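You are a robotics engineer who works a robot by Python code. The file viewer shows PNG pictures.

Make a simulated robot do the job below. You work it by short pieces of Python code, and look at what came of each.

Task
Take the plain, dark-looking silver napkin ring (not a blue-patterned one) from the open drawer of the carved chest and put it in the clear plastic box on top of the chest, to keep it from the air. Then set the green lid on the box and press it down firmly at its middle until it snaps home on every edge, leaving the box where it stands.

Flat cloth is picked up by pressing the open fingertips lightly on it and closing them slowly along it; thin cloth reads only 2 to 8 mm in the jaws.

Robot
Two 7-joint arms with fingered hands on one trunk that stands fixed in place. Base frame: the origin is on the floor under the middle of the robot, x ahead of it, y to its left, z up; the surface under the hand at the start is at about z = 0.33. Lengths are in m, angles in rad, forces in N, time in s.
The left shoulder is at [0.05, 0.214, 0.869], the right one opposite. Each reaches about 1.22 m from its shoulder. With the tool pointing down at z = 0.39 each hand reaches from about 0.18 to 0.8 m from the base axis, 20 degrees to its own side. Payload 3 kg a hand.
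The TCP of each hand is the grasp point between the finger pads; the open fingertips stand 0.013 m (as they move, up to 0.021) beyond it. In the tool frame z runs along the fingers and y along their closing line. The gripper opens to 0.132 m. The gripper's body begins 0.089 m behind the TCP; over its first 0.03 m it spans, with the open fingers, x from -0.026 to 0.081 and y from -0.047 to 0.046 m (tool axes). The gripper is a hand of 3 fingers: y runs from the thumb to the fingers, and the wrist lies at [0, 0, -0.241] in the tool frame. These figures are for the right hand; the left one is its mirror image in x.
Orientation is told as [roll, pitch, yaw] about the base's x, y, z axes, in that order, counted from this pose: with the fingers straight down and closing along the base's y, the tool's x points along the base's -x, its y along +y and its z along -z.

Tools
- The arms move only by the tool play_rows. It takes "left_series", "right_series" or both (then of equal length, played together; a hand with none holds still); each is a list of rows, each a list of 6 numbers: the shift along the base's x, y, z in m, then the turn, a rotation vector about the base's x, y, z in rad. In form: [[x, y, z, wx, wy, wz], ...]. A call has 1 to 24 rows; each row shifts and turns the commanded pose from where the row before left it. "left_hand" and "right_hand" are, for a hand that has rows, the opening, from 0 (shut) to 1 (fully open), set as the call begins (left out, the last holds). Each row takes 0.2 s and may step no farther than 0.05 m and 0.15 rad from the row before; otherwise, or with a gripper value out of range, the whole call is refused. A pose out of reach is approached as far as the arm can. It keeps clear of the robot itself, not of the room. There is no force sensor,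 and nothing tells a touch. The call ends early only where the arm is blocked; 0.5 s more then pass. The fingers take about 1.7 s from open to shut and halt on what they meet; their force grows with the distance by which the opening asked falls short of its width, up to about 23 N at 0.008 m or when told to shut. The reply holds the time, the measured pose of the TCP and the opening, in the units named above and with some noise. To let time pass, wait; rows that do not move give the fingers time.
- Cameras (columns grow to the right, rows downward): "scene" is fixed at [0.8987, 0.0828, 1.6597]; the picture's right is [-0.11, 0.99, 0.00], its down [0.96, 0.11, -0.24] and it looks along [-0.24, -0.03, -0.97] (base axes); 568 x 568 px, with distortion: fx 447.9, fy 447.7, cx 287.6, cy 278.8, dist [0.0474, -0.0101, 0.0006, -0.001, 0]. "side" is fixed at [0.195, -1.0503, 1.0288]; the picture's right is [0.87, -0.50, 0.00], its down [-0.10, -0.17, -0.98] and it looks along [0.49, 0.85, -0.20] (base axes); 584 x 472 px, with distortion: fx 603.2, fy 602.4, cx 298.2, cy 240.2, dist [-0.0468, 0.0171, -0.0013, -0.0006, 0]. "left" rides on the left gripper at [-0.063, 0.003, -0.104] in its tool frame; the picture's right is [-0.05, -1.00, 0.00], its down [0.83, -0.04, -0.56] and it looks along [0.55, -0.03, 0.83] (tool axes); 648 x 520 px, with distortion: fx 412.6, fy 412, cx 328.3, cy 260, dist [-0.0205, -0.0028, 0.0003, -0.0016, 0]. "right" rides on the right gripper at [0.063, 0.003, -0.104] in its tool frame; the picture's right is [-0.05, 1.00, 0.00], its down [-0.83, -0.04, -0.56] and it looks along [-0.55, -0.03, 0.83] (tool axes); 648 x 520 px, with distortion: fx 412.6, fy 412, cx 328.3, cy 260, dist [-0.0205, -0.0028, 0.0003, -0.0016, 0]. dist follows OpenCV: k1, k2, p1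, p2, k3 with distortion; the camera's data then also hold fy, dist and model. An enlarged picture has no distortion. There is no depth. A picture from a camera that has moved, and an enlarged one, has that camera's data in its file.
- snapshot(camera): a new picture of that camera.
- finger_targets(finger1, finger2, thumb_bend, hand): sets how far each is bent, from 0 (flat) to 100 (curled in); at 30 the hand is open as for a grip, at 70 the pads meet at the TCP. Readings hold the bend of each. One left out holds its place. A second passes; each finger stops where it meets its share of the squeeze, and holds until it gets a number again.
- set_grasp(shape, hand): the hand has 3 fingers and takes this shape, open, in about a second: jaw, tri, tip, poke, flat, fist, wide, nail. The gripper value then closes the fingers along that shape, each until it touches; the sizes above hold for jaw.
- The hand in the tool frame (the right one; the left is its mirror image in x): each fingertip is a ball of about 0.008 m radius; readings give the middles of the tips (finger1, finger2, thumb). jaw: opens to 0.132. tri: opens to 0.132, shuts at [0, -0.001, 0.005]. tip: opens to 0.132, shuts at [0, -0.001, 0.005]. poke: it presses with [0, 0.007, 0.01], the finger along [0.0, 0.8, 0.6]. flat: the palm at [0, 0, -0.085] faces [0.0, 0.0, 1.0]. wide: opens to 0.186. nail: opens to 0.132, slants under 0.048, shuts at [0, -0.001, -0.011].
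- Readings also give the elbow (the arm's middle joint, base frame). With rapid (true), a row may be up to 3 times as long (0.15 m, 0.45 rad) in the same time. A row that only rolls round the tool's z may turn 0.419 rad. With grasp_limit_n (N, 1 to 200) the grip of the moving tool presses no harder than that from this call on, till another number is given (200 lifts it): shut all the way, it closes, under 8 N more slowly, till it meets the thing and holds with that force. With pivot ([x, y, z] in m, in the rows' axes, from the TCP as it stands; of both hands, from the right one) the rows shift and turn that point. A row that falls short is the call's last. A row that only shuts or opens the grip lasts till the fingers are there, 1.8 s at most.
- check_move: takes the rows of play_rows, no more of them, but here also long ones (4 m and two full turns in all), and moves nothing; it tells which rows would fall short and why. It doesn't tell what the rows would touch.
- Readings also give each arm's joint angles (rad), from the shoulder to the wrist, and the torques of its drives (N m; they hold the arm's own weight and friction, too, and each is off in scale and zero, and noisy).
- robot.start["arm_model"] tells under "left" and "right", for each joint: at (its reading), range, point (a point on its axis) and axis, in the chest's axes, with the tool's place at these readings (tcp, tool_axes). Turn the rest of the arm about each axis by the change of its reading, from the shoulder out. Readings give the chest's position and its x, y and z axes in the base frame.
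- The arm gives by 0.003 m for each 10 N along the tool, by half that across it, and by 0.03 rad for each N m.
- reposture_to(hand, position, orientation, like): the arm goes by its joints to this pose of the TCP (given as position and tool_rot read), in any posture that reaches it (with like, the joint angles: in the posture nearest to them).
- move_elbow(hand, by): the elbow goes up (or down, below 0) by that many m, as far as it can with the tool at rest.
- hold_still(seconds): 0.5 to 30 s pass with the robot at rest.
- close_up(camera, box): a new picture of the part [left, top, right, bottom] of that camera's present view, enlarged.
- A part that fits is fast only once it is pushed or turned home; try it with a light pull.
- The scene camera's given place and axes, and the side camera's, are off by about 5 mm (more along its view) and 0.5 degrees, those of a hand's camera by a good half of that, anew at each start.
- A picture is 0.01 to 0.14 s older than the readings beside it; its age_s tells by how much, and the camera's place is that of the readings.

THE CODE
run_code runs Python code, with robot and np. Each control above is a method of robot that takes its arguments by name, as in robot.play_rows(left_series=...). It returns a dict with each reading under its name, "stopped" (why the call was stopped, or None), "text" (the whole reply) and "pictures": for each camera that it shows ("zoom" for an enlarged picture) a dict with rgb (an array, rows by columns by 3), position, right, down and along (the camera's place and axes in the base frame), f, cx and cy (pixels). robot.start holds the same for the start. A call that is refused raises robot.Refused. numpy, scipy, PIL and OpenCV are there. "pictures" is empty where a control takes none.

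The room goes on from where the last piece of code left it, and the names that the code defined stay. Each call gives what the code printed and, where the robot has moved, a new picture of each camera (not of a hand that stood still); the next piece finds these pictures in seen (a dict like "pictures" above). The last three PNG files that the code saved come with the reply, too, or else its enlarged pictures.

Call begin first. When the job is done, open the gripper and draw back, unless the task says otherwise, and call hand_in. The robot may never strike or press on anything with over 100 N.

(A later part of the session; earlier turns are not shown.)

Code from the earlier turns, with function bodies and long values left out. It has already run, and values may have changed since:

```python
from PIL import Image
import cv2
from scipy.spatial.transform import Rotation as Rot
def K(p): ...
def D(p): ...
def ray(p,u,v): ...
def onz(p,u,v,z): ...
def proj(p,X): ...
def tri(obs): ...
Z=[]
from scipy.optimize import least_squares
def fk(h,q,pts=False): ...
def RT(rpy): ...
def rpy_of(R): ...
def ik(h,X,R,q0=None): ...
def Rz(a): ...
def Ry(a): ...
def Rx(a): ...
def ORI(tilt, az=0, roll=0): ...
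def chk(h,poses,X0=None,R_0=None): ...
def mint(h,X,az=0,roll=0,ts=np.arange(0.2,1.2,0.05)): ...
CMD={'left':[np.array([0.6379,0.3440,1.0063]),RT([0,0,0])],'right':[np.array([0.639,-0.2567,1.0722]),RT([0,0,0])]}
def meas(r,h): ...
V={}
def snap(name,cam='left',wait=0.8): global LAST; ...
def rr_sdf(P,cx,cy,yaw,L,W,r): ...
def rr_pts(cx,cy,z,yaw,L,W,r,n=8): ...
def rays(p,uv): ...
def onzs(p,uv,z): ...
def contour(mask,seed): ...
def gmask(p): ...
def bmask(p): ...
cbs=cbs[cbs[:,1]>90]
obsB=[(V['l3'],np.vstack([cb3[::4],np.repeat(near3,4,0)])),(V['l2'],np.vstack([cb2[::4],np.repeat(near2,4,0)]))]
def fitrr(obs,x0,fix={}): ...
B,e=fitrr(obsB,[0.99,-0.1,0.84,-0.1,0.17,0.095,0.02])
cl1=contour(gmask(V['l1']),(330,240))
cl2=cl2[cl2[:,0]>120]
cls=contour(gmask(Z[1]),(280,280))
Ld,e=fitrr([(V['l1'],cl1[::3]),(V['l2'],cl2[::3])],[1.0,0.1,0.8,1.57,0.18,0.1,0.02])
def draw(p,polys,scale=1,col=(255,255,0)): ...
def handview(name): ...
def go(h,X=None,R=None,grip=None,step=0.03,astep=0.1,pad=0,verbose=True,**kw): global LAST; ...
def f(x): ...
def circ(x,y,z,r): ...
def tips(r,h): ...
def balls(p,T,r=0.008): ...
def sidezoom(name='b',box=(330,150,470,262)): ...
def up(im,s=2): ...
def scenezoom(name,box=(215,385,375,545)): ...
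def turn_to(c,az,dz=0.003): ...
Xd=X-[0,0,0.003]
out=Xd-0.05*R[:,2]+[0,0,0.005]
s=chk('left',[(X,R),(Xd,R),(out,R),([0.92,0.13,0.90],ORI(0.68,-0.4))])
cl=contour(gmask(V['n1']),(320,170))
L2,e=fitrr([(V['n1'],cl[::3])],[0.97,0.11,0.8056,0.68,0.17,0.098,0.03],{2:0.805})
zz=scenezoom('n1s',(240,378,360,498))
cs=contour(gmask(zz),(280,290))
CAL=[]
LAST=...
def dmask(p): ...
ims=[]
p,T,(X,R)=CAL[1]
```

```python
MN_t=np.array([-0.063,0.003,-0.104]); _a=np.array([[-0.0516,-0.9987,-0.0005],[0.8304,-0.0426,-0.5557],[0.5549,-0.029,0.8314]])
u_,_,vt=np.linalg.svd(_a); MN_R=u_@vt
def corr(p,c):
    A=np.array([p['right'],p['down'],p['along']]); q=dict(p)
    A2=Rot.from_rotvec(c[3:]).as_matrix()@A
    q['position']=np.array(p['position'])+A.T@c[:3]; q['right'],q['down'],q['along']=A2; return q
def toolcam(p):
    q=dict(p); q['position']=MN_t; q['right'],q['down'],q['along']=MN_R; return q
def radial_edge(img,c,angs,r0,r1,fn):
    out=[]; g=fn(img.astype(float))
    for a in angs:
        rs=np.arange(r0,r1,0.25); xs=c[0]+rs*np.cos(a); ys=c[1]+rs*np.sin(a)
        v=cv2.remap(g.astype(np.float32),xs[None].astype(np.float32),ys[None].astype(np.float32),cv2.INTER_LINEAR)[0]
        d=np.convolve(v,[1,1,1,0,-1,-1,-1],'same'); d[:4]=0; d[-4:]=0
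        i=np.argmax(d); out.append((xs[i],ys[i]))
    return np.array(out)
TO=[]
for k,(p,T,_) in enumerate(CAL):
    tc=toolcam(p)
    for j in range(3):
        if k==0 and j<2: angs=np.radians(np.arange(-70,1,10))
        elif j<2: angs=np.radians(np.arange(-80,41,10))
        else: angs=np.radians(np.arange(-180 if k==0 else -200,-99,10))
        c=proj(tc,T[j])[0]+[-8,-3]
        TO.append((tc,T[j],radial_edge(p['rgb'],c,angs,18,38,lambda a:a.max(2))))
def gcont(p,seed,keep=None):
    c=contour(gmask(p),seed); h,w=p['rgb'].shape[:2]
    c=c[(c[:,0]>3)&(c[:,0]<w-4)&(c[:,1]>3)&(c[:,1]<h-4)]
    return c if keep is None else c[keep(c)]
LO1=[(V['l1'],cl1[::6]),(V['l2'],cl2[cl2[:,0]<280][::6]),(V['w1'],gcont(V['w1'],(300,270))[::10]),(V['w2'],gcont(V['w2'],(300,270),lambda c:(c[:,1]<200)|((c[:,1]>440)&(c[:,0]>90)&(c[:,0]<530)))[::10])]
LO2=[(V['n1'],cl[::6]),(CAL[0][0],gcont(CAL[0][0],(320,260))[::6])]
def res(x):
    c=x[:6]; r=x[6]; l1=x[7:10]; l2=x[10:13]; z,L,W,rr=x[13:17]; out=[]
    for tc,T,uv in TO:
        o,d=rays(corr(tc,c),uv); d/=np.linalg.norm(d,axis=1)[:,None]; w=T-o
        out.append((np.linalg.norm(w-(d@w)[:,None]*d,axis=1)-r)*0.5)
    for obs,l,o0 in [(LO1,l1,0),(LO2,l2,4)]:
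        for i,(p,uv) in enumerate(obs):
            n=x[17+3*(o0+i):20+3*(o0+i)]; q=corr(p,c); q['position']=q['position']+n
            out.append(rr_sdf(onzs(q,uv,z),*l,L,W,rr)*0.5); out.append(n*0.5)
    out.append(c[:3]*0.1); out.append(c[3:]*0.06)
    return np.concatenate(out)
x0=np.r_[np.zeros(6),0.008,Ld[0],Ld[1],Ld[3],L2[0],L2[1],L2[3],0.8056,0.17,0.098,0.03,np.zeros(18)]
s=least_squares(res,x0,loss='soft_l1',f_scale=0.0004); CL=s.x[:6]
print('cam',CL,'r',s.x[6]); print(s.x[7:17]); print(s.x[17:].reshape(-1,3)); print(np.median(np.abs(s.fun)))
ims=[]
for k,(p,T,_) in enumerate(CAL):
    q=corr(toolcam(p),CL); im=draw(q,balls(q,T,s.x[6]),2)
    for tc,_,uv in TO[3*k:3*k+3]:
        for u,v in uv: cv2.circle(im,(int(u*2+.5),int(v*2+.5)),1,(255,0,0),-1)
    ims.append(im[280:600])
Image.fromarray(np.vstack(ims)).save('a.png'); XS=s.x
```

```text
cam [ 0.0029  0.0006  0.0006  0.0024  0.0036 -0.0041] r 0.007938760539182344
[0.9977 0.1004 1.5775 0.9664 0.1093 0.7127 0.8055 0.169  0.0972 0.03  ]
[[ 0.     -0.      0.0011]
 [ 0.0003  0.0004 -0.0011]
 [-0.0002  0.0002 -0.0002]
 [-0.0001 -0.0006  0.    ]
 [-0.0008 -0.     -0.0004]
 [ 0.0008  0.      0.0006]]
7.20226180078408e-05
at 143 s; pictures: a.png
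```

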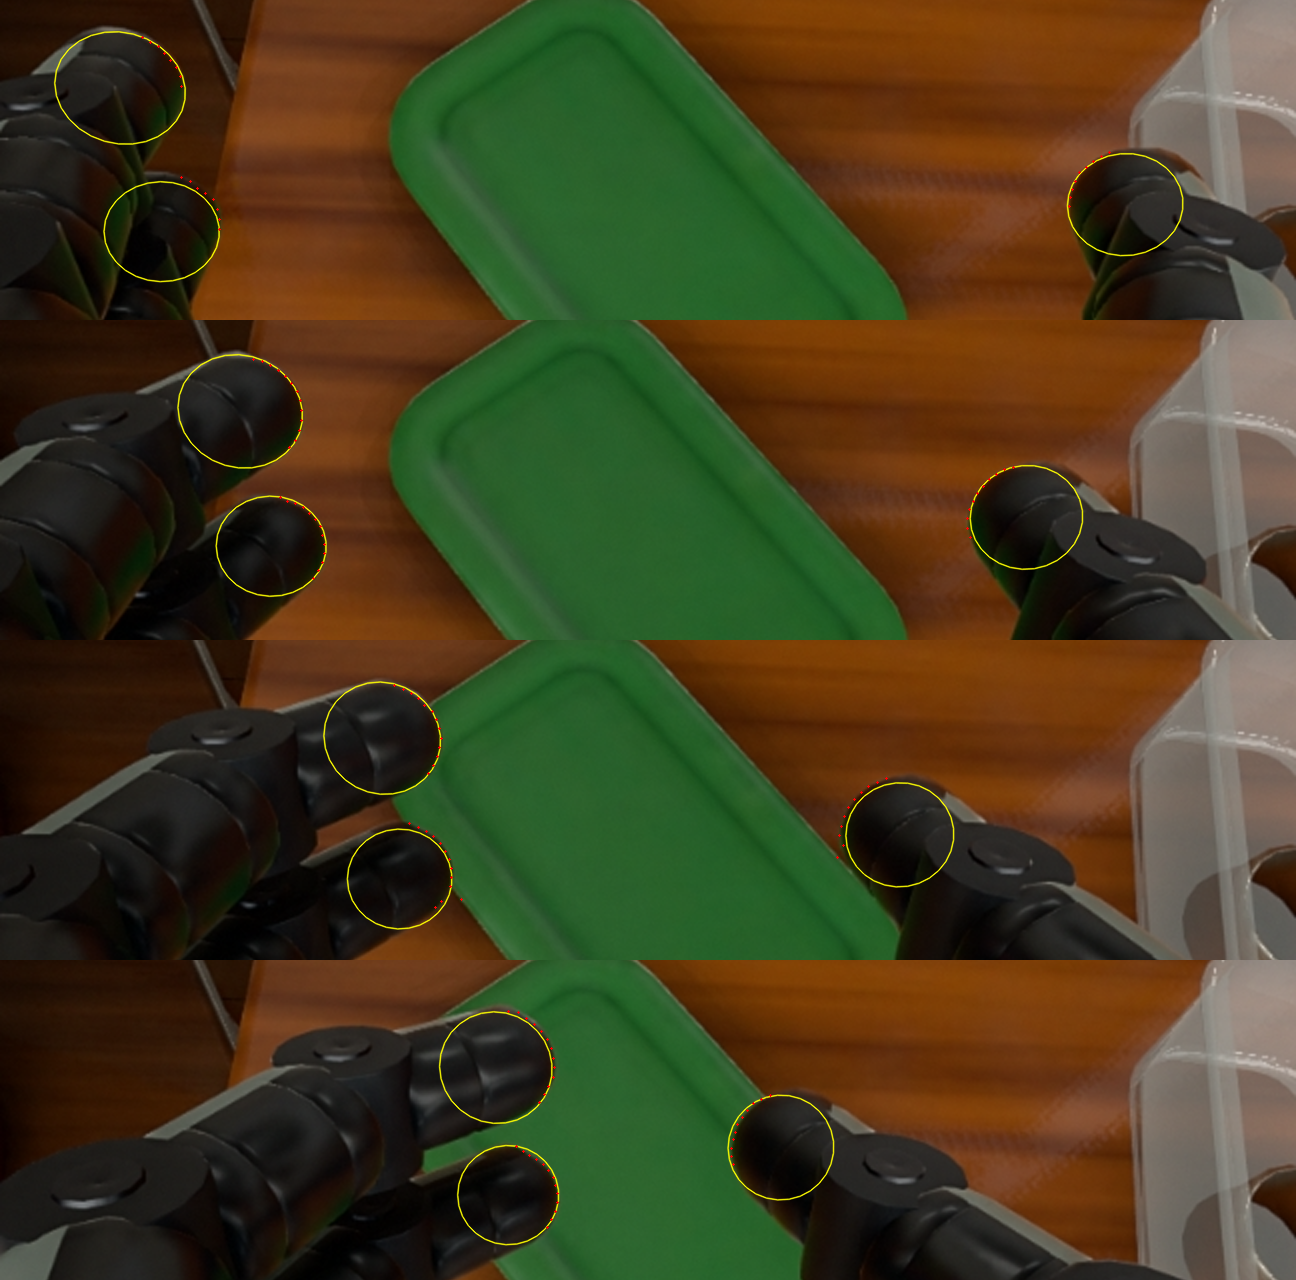

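```python
L2=np.array([0.9664,0.1093,0.8055,0.7127,0.169,0.0972,0.030])
TG=0.68; OFF=0.012
Rg=ORI(TG,L2[3]); ax=np.array([np.cos(L2[3]),np.sin(L2[3]),0])
pg=np.r_[L2[:2],0.7985]-OFF*ax-0.005*Rg[:,2]
print(chk('left',[([0.93,0.09,0.88],ORI(0.75,0.4)),(pg+[0,0,0.04],Rg),(pg,Rg),(pg+[0,0,0.04],Rg)]))
go('left',[0.93,0.09,0.88],ORI(0.75,0.4),grip=0.92,step=0.015,astep=0.05)
go('left',pg+[0,0,0.035],Rg,step=0.01,astep=0.04)
p=snap('g1'); print(LAST['left_joint angles']); print(tips(LAST,'left'))
q=corr(p,CL)
Image.fromarray(draw(q,[rr_pts(*L2)],2)).save('a.png')
```

```text
every row is in reach
left at [0.9292 0.0901 0.8771] err [-0.0008  0.0001 -0.0029] rot err [0.0034 0.0014 0.0004] w 0.1207
left at [0.9548 0.0986 0.838 ] err [-0.0001 -0.0008  0.0006] rot err [-0.0056  0.0005  0.0022] w 0.1207
[-0.059, 0.553, -0.19, -0.079, -0.642, 0.499, 2.67]
[[0.9194 0.1586 0.8401]
 [0.9051 0.1472 0.8256]
 [1.0031 0.0471 0.8344]]
at 149 s; pictures: scene, left, side, g1.png, a.png
```

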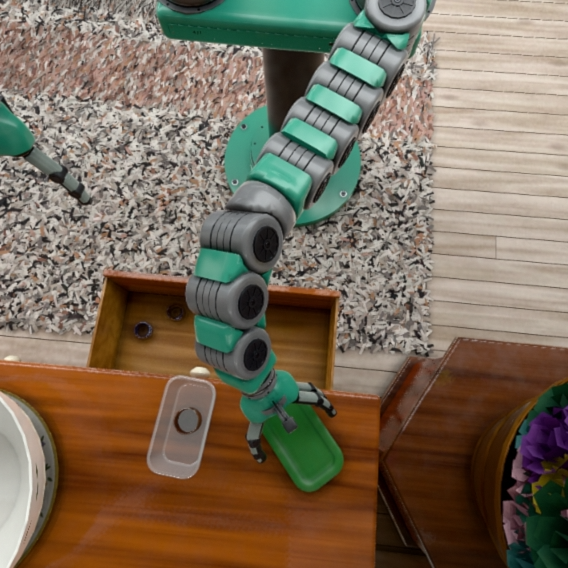

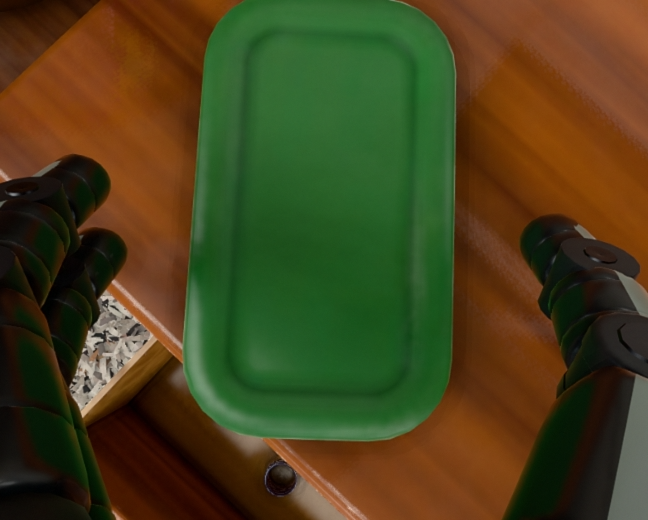

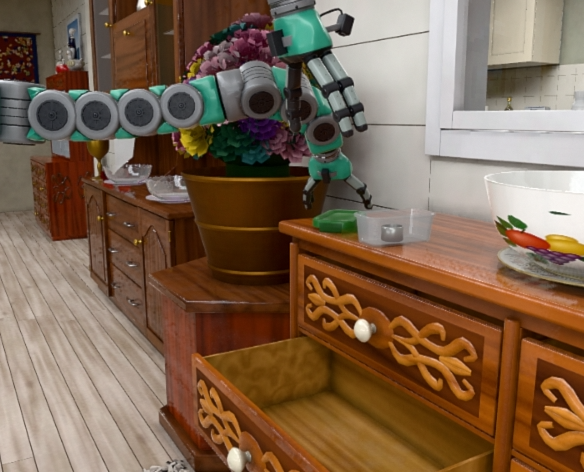

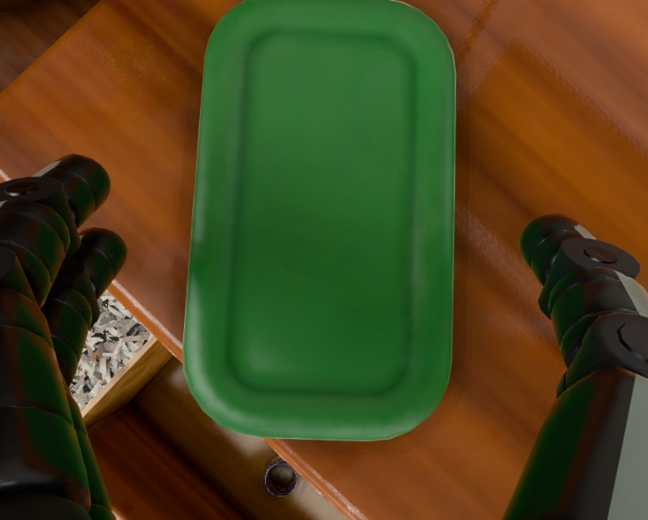

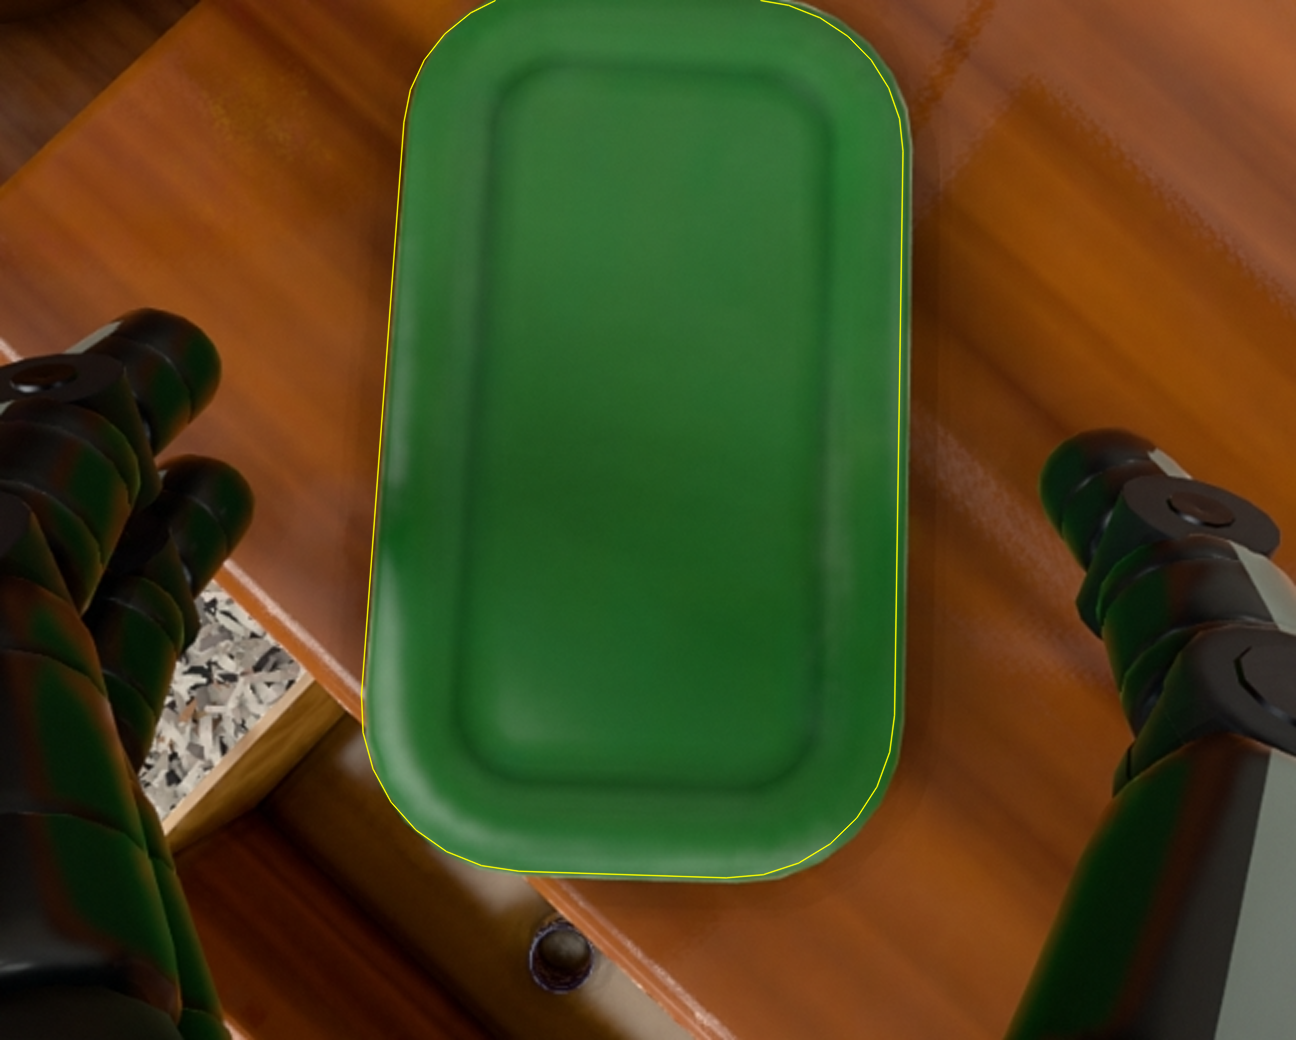

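```python
def lid_edge(p,margin=5):
    m=gmask(p); a=p['rgb'].astype(int)
    m&=(a[...,1]>48)
    c=contour(m,(320,260)); h,w=m.shape
    c=c[(c[:,0]>3)&(c[:,0]<w-4)&(c[:,1]>3)&(c[:,1]<h-4)]
    return c
def fit_lid_tool(p,Rref,x0=None,free_tilt=True,verbose=True,c=None):
    # lid pose in a frame fixed to the tool: origin TCP, axes level when tool is at Rref (az 0)
    q=corr(toolcam(p),CL); c=lid_edge(p)[::3] if c is None else c
    o,d=rays(q,c); o=Rref@o; d=d@Rref.T
    def f(x):
        Rl=Rot.from_euler('xyz',[x[3],x[4],x[5]]).as_matrix()
        ol=Rl.T@(o-x[:3]); dl=d@Rl
        P=ol+dl*(-ol[2]/dl[:,2:])
        e=rr_sdf(P,0,0,0,L2[4],L2[5],L2[6])
        return np.r_[e,x[3]*(0.002 if free_tilt else 5),x[4]*(0.002 if free_tilt else 5)]
    x=np.array([0.015,0,0.003,0,0,0]) if x0 is None else x0
    s=least_squares(f,x,loss='cauchy',f_scale=0.001); s=least_squares(f,s.x,loss='cauchy',f_scale=0.0003)
    if verbose: print('lid rel TCP',s.x,'inl',np.mean(np.abs(s.fun)<0.0005).round(2))
    return s.x
RG0=ORI(TG)
print(fit_lid_tool(V['g1'],RG0,np.array([0.015,0,-0.032,0,0,0])))
go('left',pg+[0,0,0.012],step=0.006)
go('left',pg+[0,0,0.0005],step=0.003)
p=snap('g2',wait=0.6); print(tips(LAST,'left'))
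fit_lid_tool(p,RG0); fit_lid_tool(p,RG0,free_tilt=False)
print('tips rel TCP',np.array(LAST['left_fingertips'])@RG0.T)
sidezoom('b',(290,170,400,258))
```

```text
lid rel TCP [ 0.017  -0.0018 -0.0315  0.0069 -0.002  -0.0065] inl 0.99
[ 0.017  -0.0018 -0.0315  0.0069 -0.002  -0.0065]
left at [0.9548 0.0986 0.8139] err [-0.0001 -0.0008 -0.0005] rot err [-0.0044  0.0015  0.0034] w 0.1207
left at [0.9541 0.099  0.8031] err [-0.0008 -0.0004  0.0002] rot err [-0.0044  0.0015  0.0034] w 0.1207
[[0.9189 0.1595 0.8056]
 [0.9046 0.1481 0.7911]
 [1.0026 0.048  0.7999]]
lid rel TCP [ 0.0163 -0.0027  0.0031  0.0216 -0.0002 -0.0058] inl 0.99
lid rel TCP [ 0.0163 -0.0023  0.003   0.     -0.     -0.0057] inl 0.98
tips rel TCP [[ 0.0129  0.0686  0.0028]
 [-0.0053  0.0694 -0.0117]
 [ 0.0029 -0.0705 -0.0032]]
at 152 s; pictures: scene, left, side, g2.png, b.png
```

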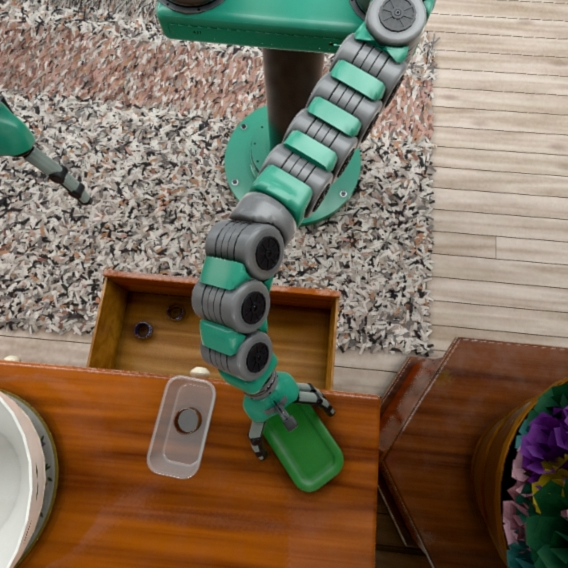

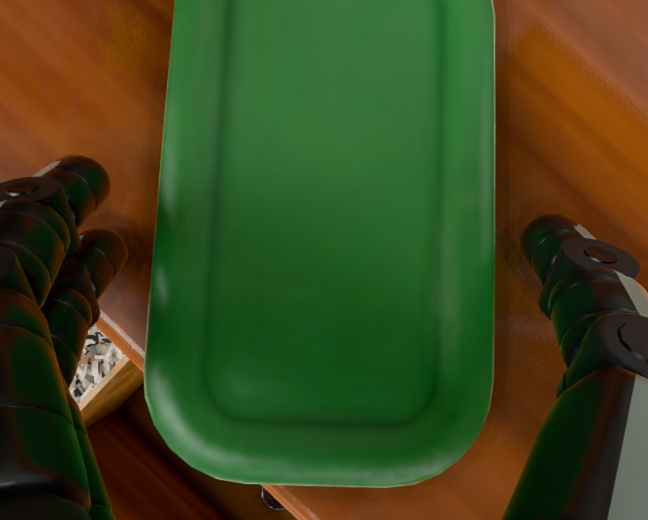

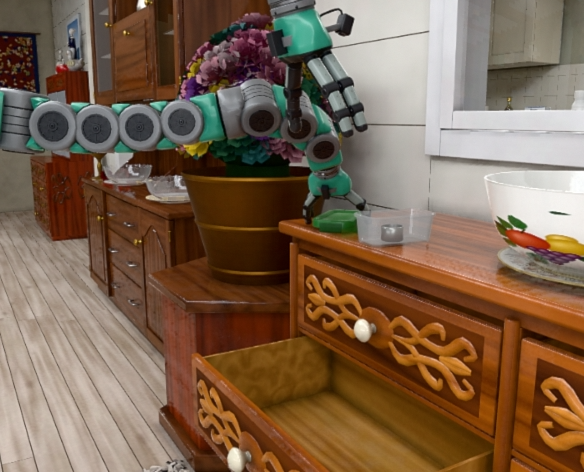

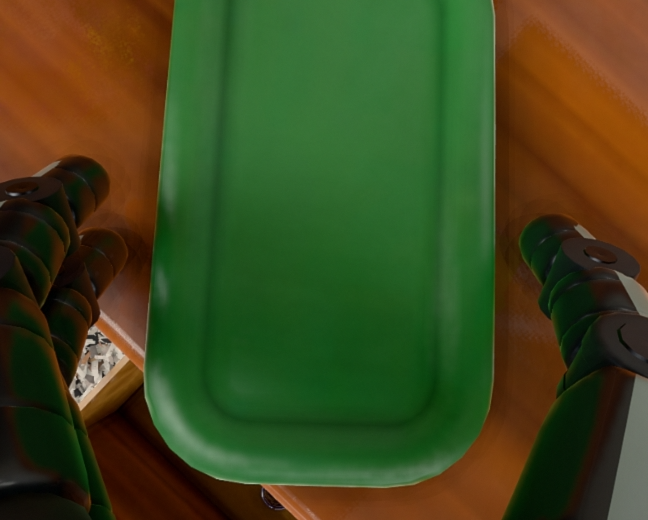

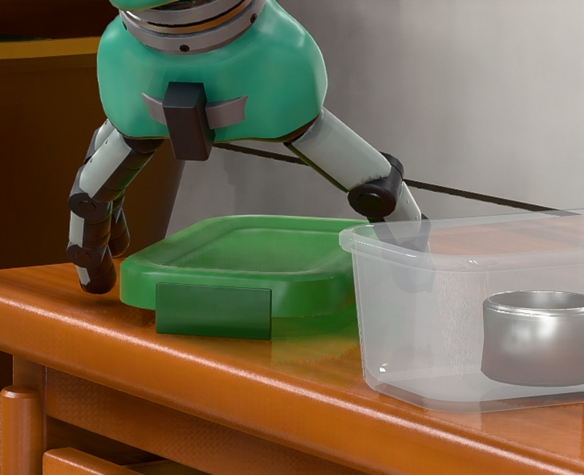

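```python
pg2=pg+[0,0,0.0005]-0.0015*Rg[:,1]
go('left',pg2,step=0.003)
go('left',grip=0.62,grasp_limit_n=14,pad=5)
p=snap('g3',wait=0.8); print(np.array(LAST['left_fingertips'])@RG0.T,LAST['left_width'])
fit_lid_tool(p,RG0)
sidezoom('a',(290,170,400,258))
go('left',pg2+[0,0,0.03]-0.006*ax,step=0.004)
p=snap('g4',wait=0.8); print(np.array(LAST['left_fingertips'])@RG0.T,LAST['left_width'])
fit_lid_tool(p,RG0)
sidezoom('b',(290,170,400,258))
```

```text
left at [0.9555 0.0997 0.8028] err [-0.0004  0.0014 -0.0001] rot err [-0.0044  0.0015  0.0034] w 0.1207
left at [0.956  0.0985 0.8021] err [ 0.0001  0.0002 -0.0008] rot err [-0.0056  0.0005  0.0022] w 0.0877
[[ 0.0129  0.0502  0.0031]
 [-0.0061  0.0507 -0.0117]
 [ 0.003  -0.0594 -0.0026]] 0.0878
lid rel TCP [ 0.0157 -0.0048  0.0031  0.0165 -0.0017  0.0051] inl 0.83
left at [0.9511 0.0917 0.833 ] err [-0.0003 -0.0026  0.0001] rot err [-0.0056  0.0005  0.0022] w 0.0878
[[ 0.0129  0.0502  0.0031]
 [-0.0061  0.0507 -0.0117]
 [ 0.003  -0.0594 -0.0026]] 0.0878
lid rel TCP [ 0.0157 -0.0049  0.0031  0.0218  0.0013  0.0046] inl 0.87
at 158 s; pictures: scene, left, side, a.png, g4.png, b.png
```

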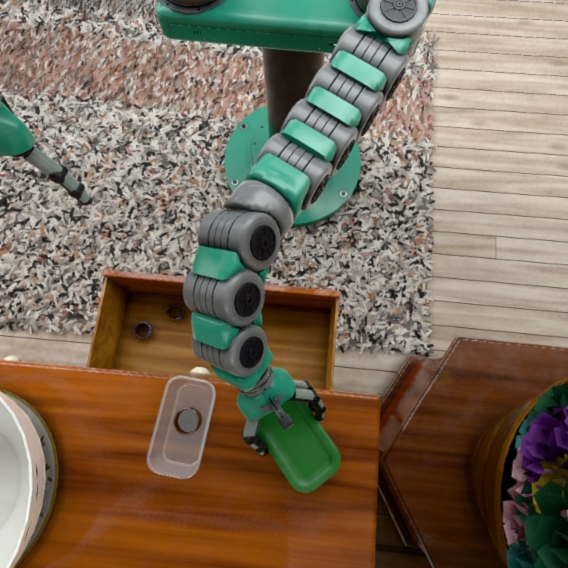

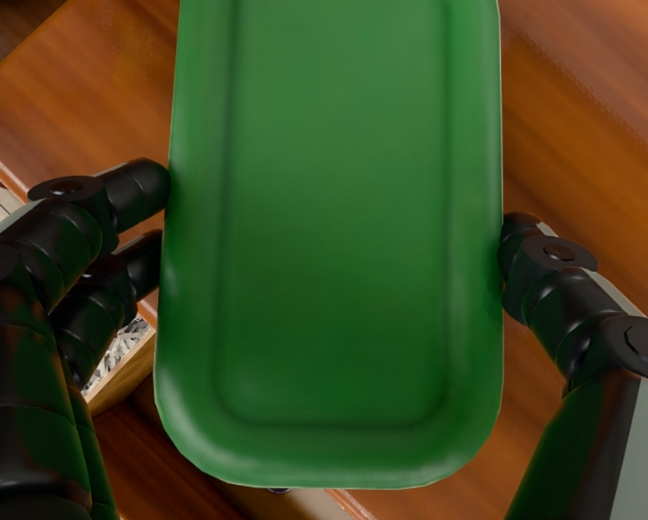

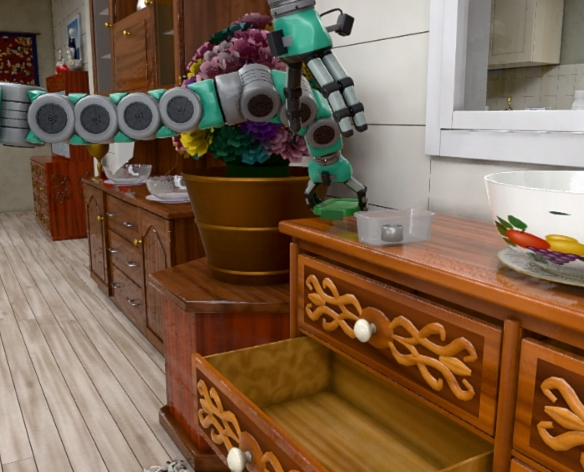

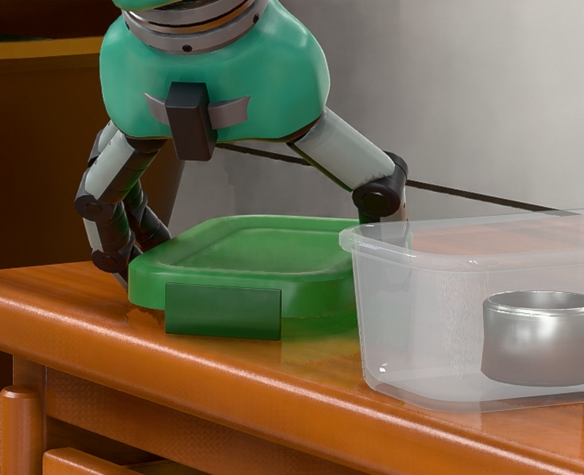

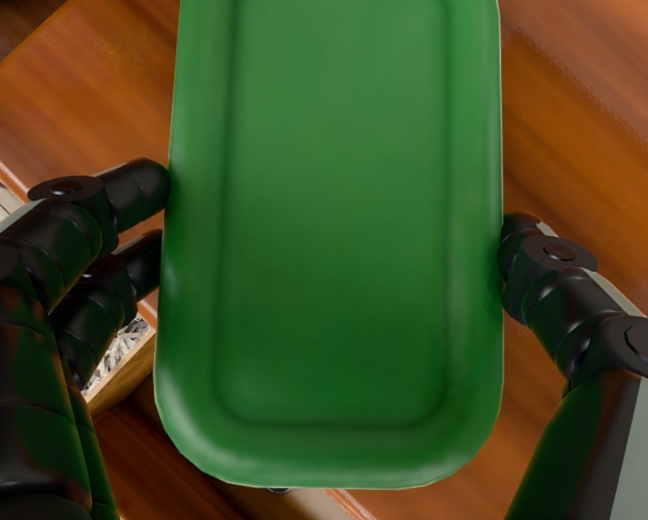

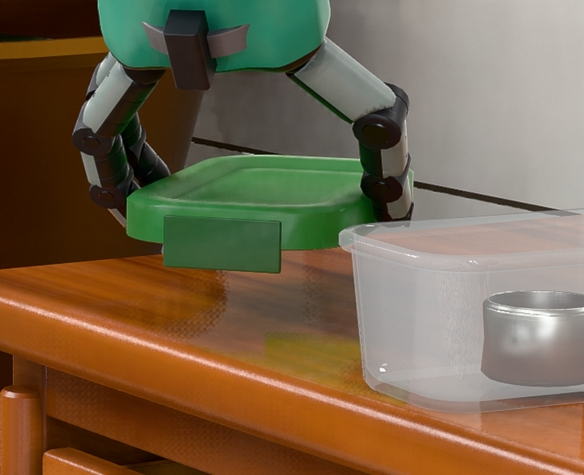

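```python
# box rim from calibrated left views (flange as a 5 mm high band: silhouette = min over the two heights)
def band_res(p,uv,cx,cy,z,yaw,L,W,r,h):
    return np.minimum(rr_sdf(onzs(p,uv,z),cx,cy,yaw,L,W,r),rr_sdf(onzs(p,uv,z-h),cx,cy,yaw,L,W,r))
cp3=contour(bmask(V['p3'])&(np.arange(648)[None]>290)&(np.arange(520)[:,None]<330),(400,100))
cp3=cp3[((cp3[:,1]<160)&(cp3[:,0]<640))|((cp3[:,0]>470)&(cp3[:,0]<640)&(cp3[:,1]<285)&(cp3[:,1]>200))]
cp3=cp3[cp3[:,1]<160]
ob=[(corr(p,CL),uv) for p,uv in obsB]+[(corr(V['p3'],CL),cp3[::4])]
def f(x): return np.concatenate([band_res(p,uv,*x,0.004) for p,uv in ob])
s=least_squares(f,B,loss='cauchy',f_scale=0.0007); B2=s.x; print('box',B2,np.median(np.abs(s.fun)))
for zf in [0.838,0.840]:
    s=least_squares(lambda y:f(np.r_[y[:2],zf,y[2:]]),np.r_[B[:2],B[3:]],loss='cauchy',f_scale=0.0007); print(zf,s.x,np.median(np.abs(s.fun)))
# scene camera: offset from the two lid poses
a,_=fitrr([(Z[1],cls[::4])],Ld,{2:0.8055}); b,_=fitrr([(V['n1s'],cs[::4])],L2,{2:0.8055})
print(a,b); print('scene offsets',a[[0,1,3]]-XS[7:10],b[[0,1,3]]-XS[10:13])
for zf in [0.838,0.840]:
    s=least_squares(lambda y:band_res(Z[2],cbs[::3],*np.r_[y[:2],zf,y[2:]],0.004),np.r_[B[:2],B[3:]],loss='cauchy',f_scale=0.0007); print('scene',zf,s.x)
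Image.fromarray(np.hstack([draw(corr(V[k],CL),[rr_pts(*B2)],1) for k in ['l3','p3','p1']])).save('a.png')
```

```text
box [ 0.964  -0.0944  0.8378 -0.0937  0.1635  0.0903  0.026 ] 0.00041297472482440534
0.838 [ 0.9639 -0.0945 -0.0934  0.1633  0.0903  0.026 ] 0.0004013816673957282
0.84 [ 0.9636 -0.0946 -0.091   0.1618  0.0899  0.0257] 0.00035491877098889346
[1.0083 0.1051 0.8055 1.5855 0.1716 0.0995 0.031 ] [0.9772 0.1129 0.8055 0.72   0.1719 0.0986 0.0309]
scene offsets [0.0107 0.0047 0.008 ] [0.0108 0.0036 0.0073]
scene 0.838 [ 0.9754 -0.0934 -0.0865  0.164   0.0911  0.0264]
scene 0.84 [ 0.9752 -0.0929 -0.0865  0.1636  0.0909  0.0263]
at 158 s; pictures: a.png
```

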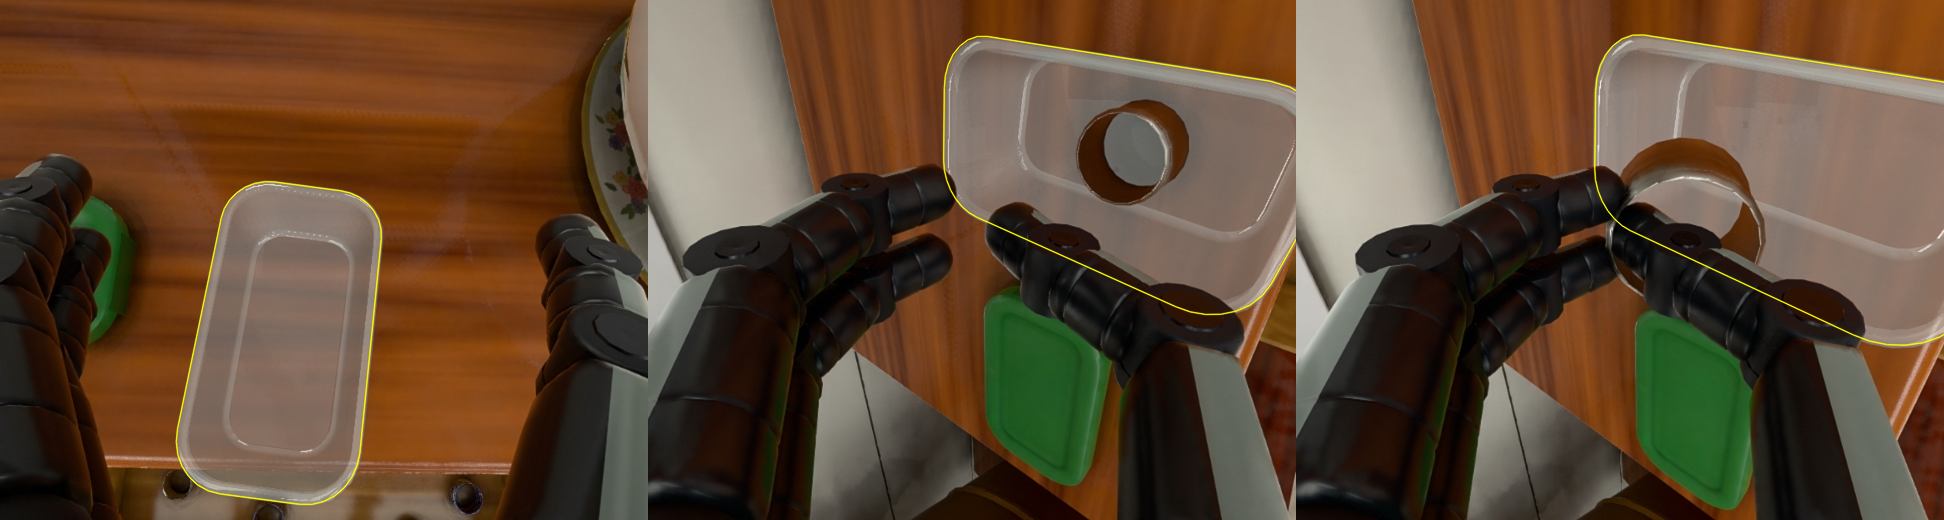

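```python
LR=np.array([0.0157,-0.0049,0.0031]); AZ=-0.094-0.005
Rb=ORI(TG,AZ)
def tcp_for(c,z): return np.r_[c,z]-Rz(AZ)@LR
BC=np.array([0.964,-0.0945])
ps=[([0.935,0.07,0.885],ORI(TG,0.55)),([0.935,0.0,0.895],ORI(TG,0.2)),(tcp_for(BC,0.895),Rb),(tcp_for(BC,0.876),Rb)]
s=chk('left',ps+[(tcp_for(BC,0.835),Rb)]); print(s); assert 'every' in s
for X,R in ps: go('left',X,R,step=0.01,astep=0.035)
p=snap('h1'); print(LAST['left_joint angles']); fit_lid_tool(p,RG0)
zz=scenezoom('h1s',(110,360,240,490))
Image.fromarray(up(zz['rgb'])).save('a.png')
sidezoom('b',(340,170,450,258))
```

```text
every row is in reach
left at [0.9333 0.0676 0.885 ] err [-0.0017 -0.0024  0.    ] rot err [0.0013 0.0008 0.0033] w 0.0878
left at [0.9347 0.0009 0.8941] err [-0.0003  0.0009 -0.0009] rot err [-0.0006 -0.0011  0.0004] w 0.0878
left at [ 0.9475 -0.0896  0.8912] err [-0.0014 -0.0015 -0.0007] rot err [0.0015 0.0069 0.0056] w 0.0878
left at [ 0.9476 -0.0887  0.8734] err [-0.0013 -0.0006  0.0005] rot err [0.0011 0.0029 0.0086] w 0.0878
[0.129, 0.534, -0.36, -0.068, -0.339, 0.407, 2.077]
lid rel TCP [ 0.0155 -0.0047  0.0029  0.0053  0.0048  0.0035] inl 0.85
at 165 s; pictures: scene, left, side, h1.png, a.png, b.png
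```

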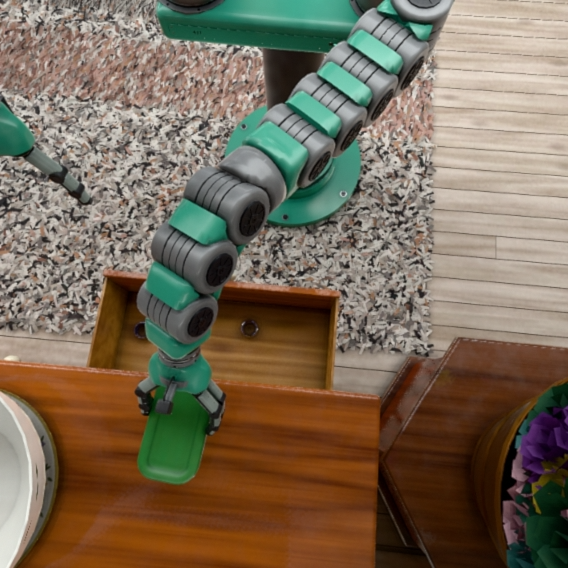

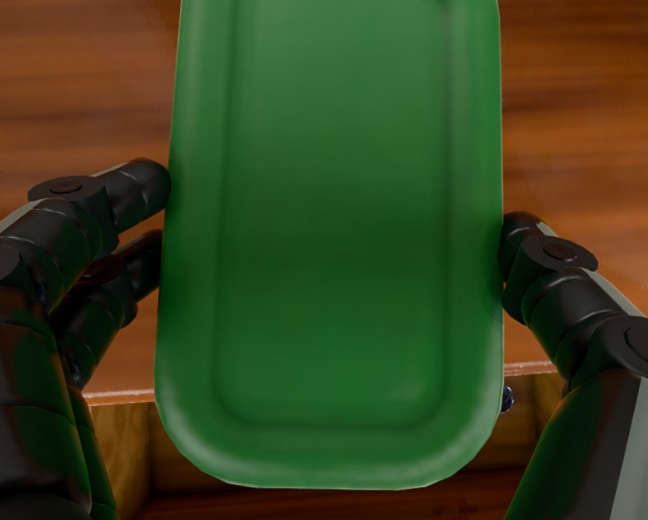

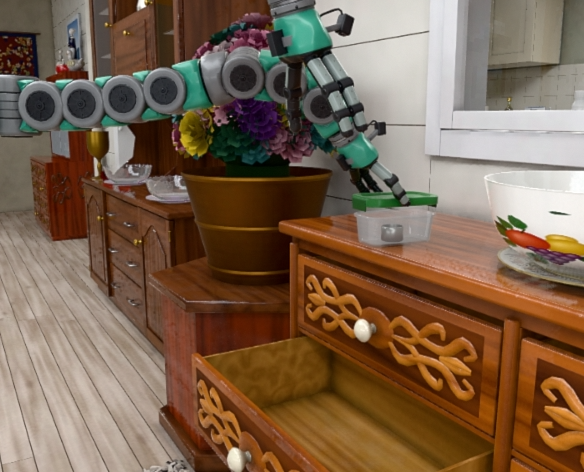

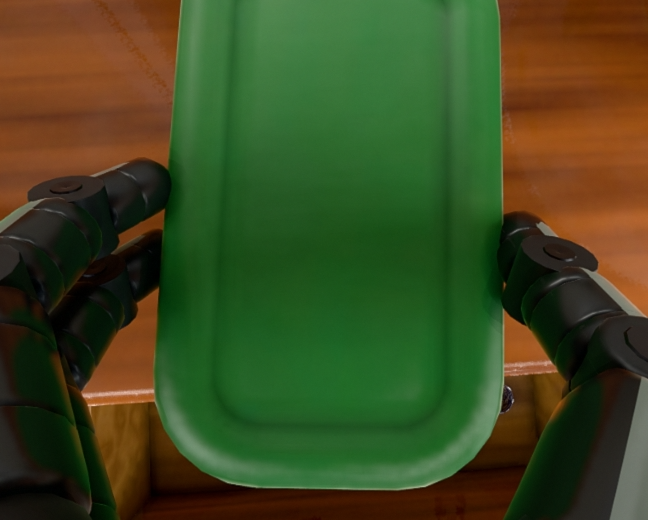

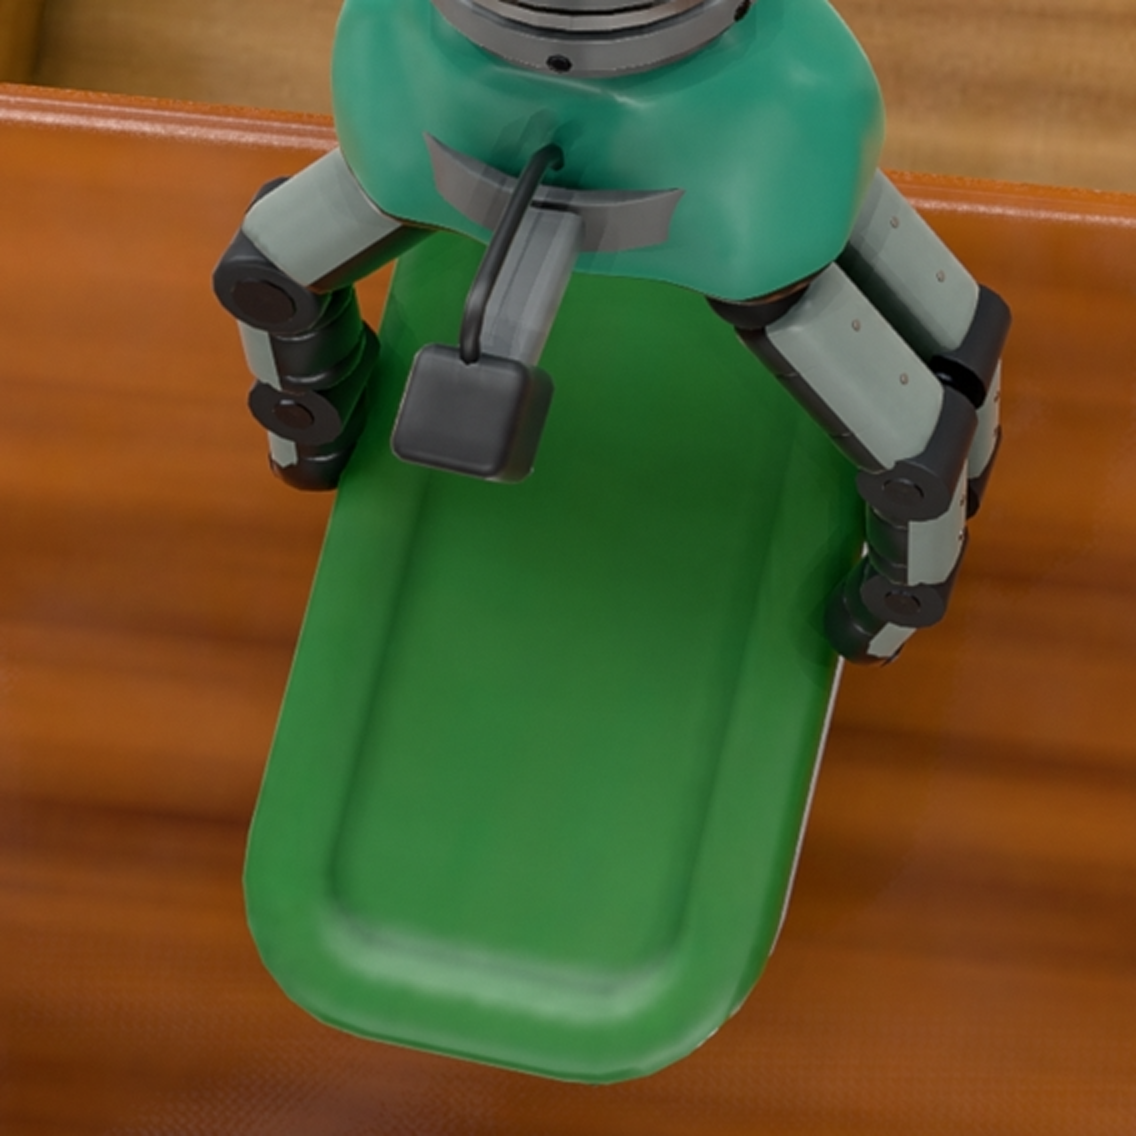

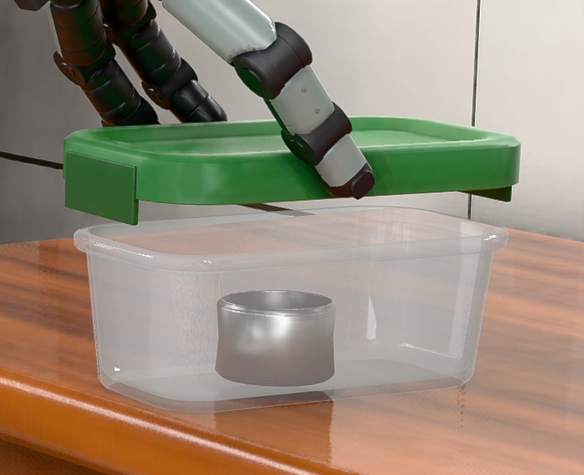

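```python
BS=np.array([0.9754,-0.0934,-0.0865])
def scene_lid(zz,z,vmin=250,free=False):
    a=zz['rgb'].astype(int); m=(a[...,1]>a[...,0]+8)&(a[...,1]>a[...,2]+22)&(a[...,2]<0.72*a[...,1])
    c=contour(m,(280,420)); c=c[c[:,1]>vmin]
    c=c[~((c[:,0]>390)&(c[:,1]<345))] if vmin>0 else c
    def f(x): return band_res(zz,c[::2],x[0],x[1],z,x[2],0.1715,0.0987,0.031,0.0165)
    s=least_squares(f,BS,loss='cauchy',f_scale=0.0004)
    d=Rz(-BS[2])[:2,:2]@(s.x[:2]-BS[:2])
    print('lid-box along,across (mm)',np.round(d*1000,1),'yaw',round(s.x[2]-BS[2],4),'med',np.median(np.abs(s.fun)).round(5))
    return d,s.x[2]-BS[2]
def lidz(): return meas(LAST,'left')[0][2]+0.003
scene_lid(V['h1s'],lidz())
go('left',tcp_for(BC,0.869),Rb,step=0.003)
LAST=robot.hold_still(seconds=0.8)
scene_lid(scenezoom('h2s',(110,360,240,490)),lidz())
zz=sidezoom('b',(345,180,445,250))
Image.fromarray(up(zz['rgb'])).save('b.png')
```

```text
lid-box along,across (mm) [-2.3 -0.2] yaw -0.0036 med 0.00023
left at [ 0.9481 -0.0901  0.8656] err [-0.0008 -0.002  -0.0003] rot err [-0.0002  0.006   0.0054] w 0.0878
lid-box along,across (mm) [-1.7  0.1] yaw -0.003 med 0.00023
at 167 s; pictures: scene, left, side, b.png
```

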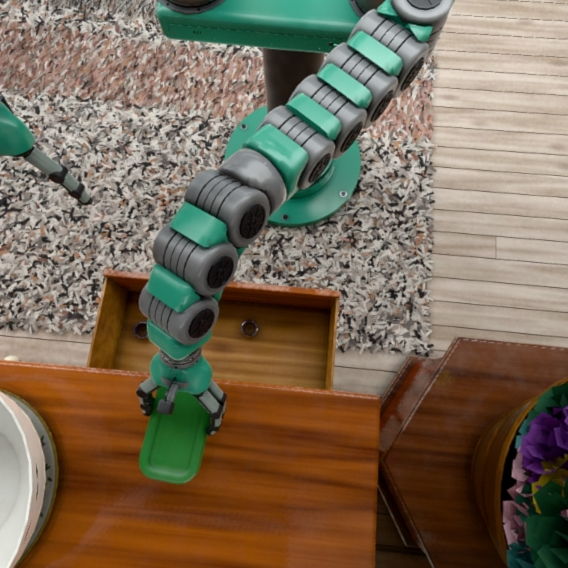

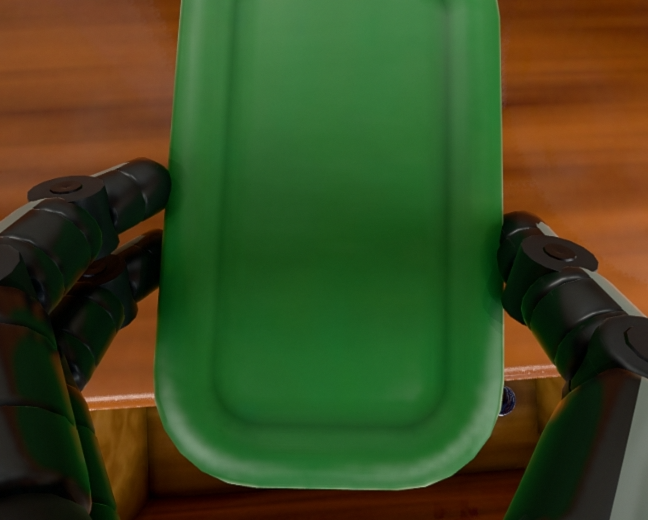

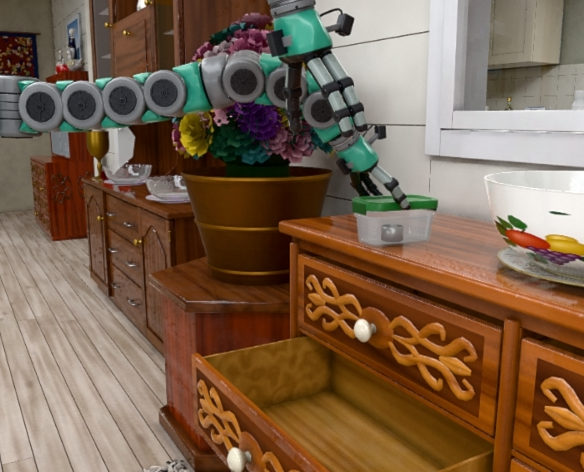

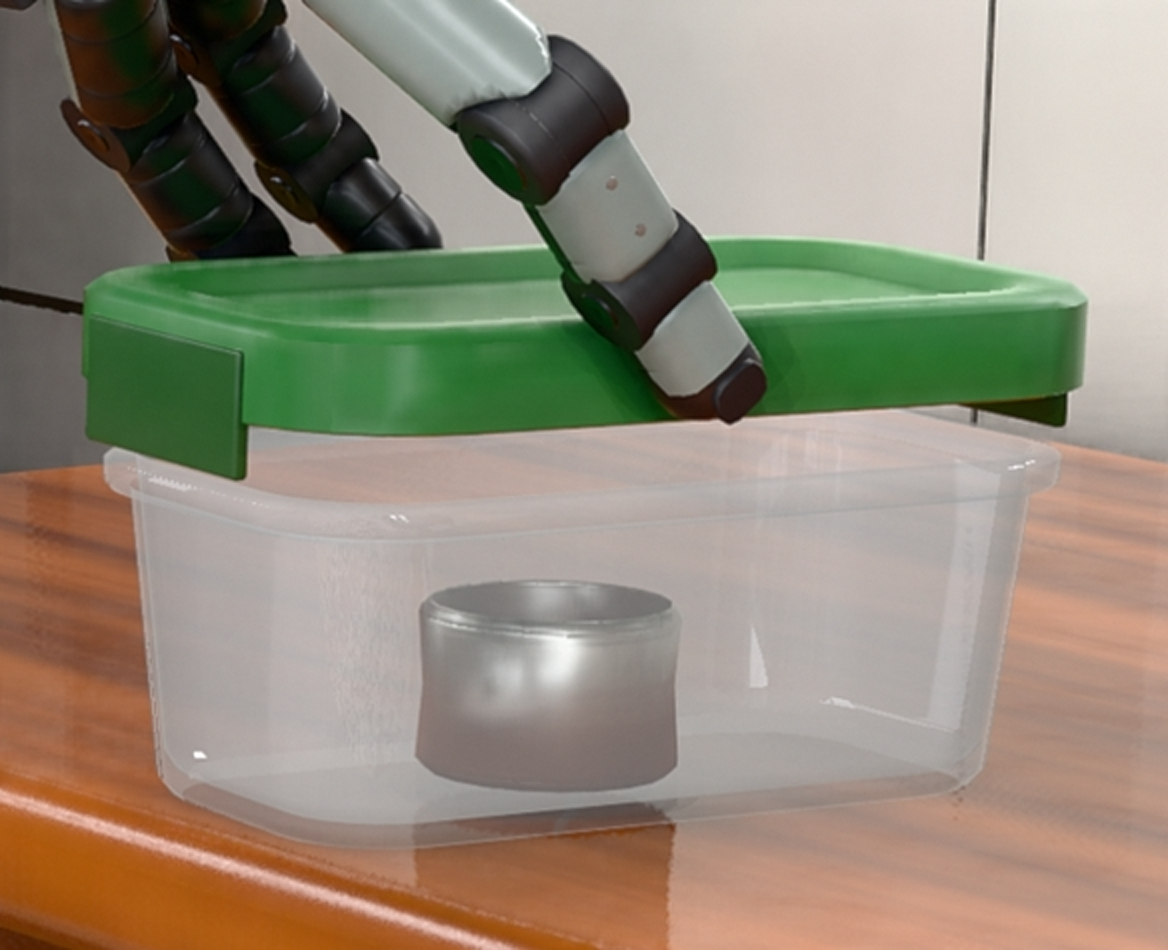

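```python
BC2=BC+[0.0008,0]
ims=[]
for z in [0.862,0.857,0.852]:
    go('left',tcp_for(BC2,z),Rb,step=0.002)
    LAST=robot.hold_still(seconds=0.5)
    scene_lid(scenezoom('h2s',(110,360,240,490)),lidz())
    fit_lid_tool(robot.snapshot(camera='left')['pictures']['left'],RG0)
    print(LAST['left_joint torques'])
    ims.append(robot.close_up(camera='side',box=[345,180,445,250])['pictures']['zoom']['rgb'])
Image.fromarray(np.hstack(ims)).save('b.png')
```

```text
left at [ 0.949  -0.0887  0.8586] err [-0.0007 -0.0006 -0.0003] rot err [0.0008 0.008  0.006 ] w 0.0878
lid-box along,across (mm) [-1.2  0.2] yaw -0.0032 med 0.00023
lid rel TCP [ 0.0154 -0.0048  0.0028  0.0093  0.0046  0.0031] inl 0.85
[-0.84, -21.46, -0.23, -5.34, -0.66, -0.56, 0.04]
left at [ 0.95   -0.0898  0.8535] err [ 0.0003 -0.0017 -0.0004] rot err [-0.0001  0.007   0.0054] w 0.0878
lid-box along,across (mm) [-0.7  0.5] yaw -0.0024 med 0.00022
lid rel TCP [ 0.0155 -0.0047  0.0028  0.0077  0.0046  0.0032] inl 0.83
[-0.52, -21.56, -0.32, -5.08, -0.75, -0.68, 0.07]
left at [ 0.9473 -0.0902  0.8487] err [-0.0024 -0.0021 -0.0002] rot err [0.0005 0.005  0.005 ] w 0.0878
lid-box along,across (mm) [-1.7  0.3] yaw -0.0029 med 0.00025
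lid rel TCP [ 0.0155 -0.0047  0.0028  0.0069  0.0049  0.0031] inl 0.85
[-0.78, -21.55, -0.18, -5.93, -0.57, -0.67, 0.04]
at 171 s; pictures: scene, left, side, b.png
```

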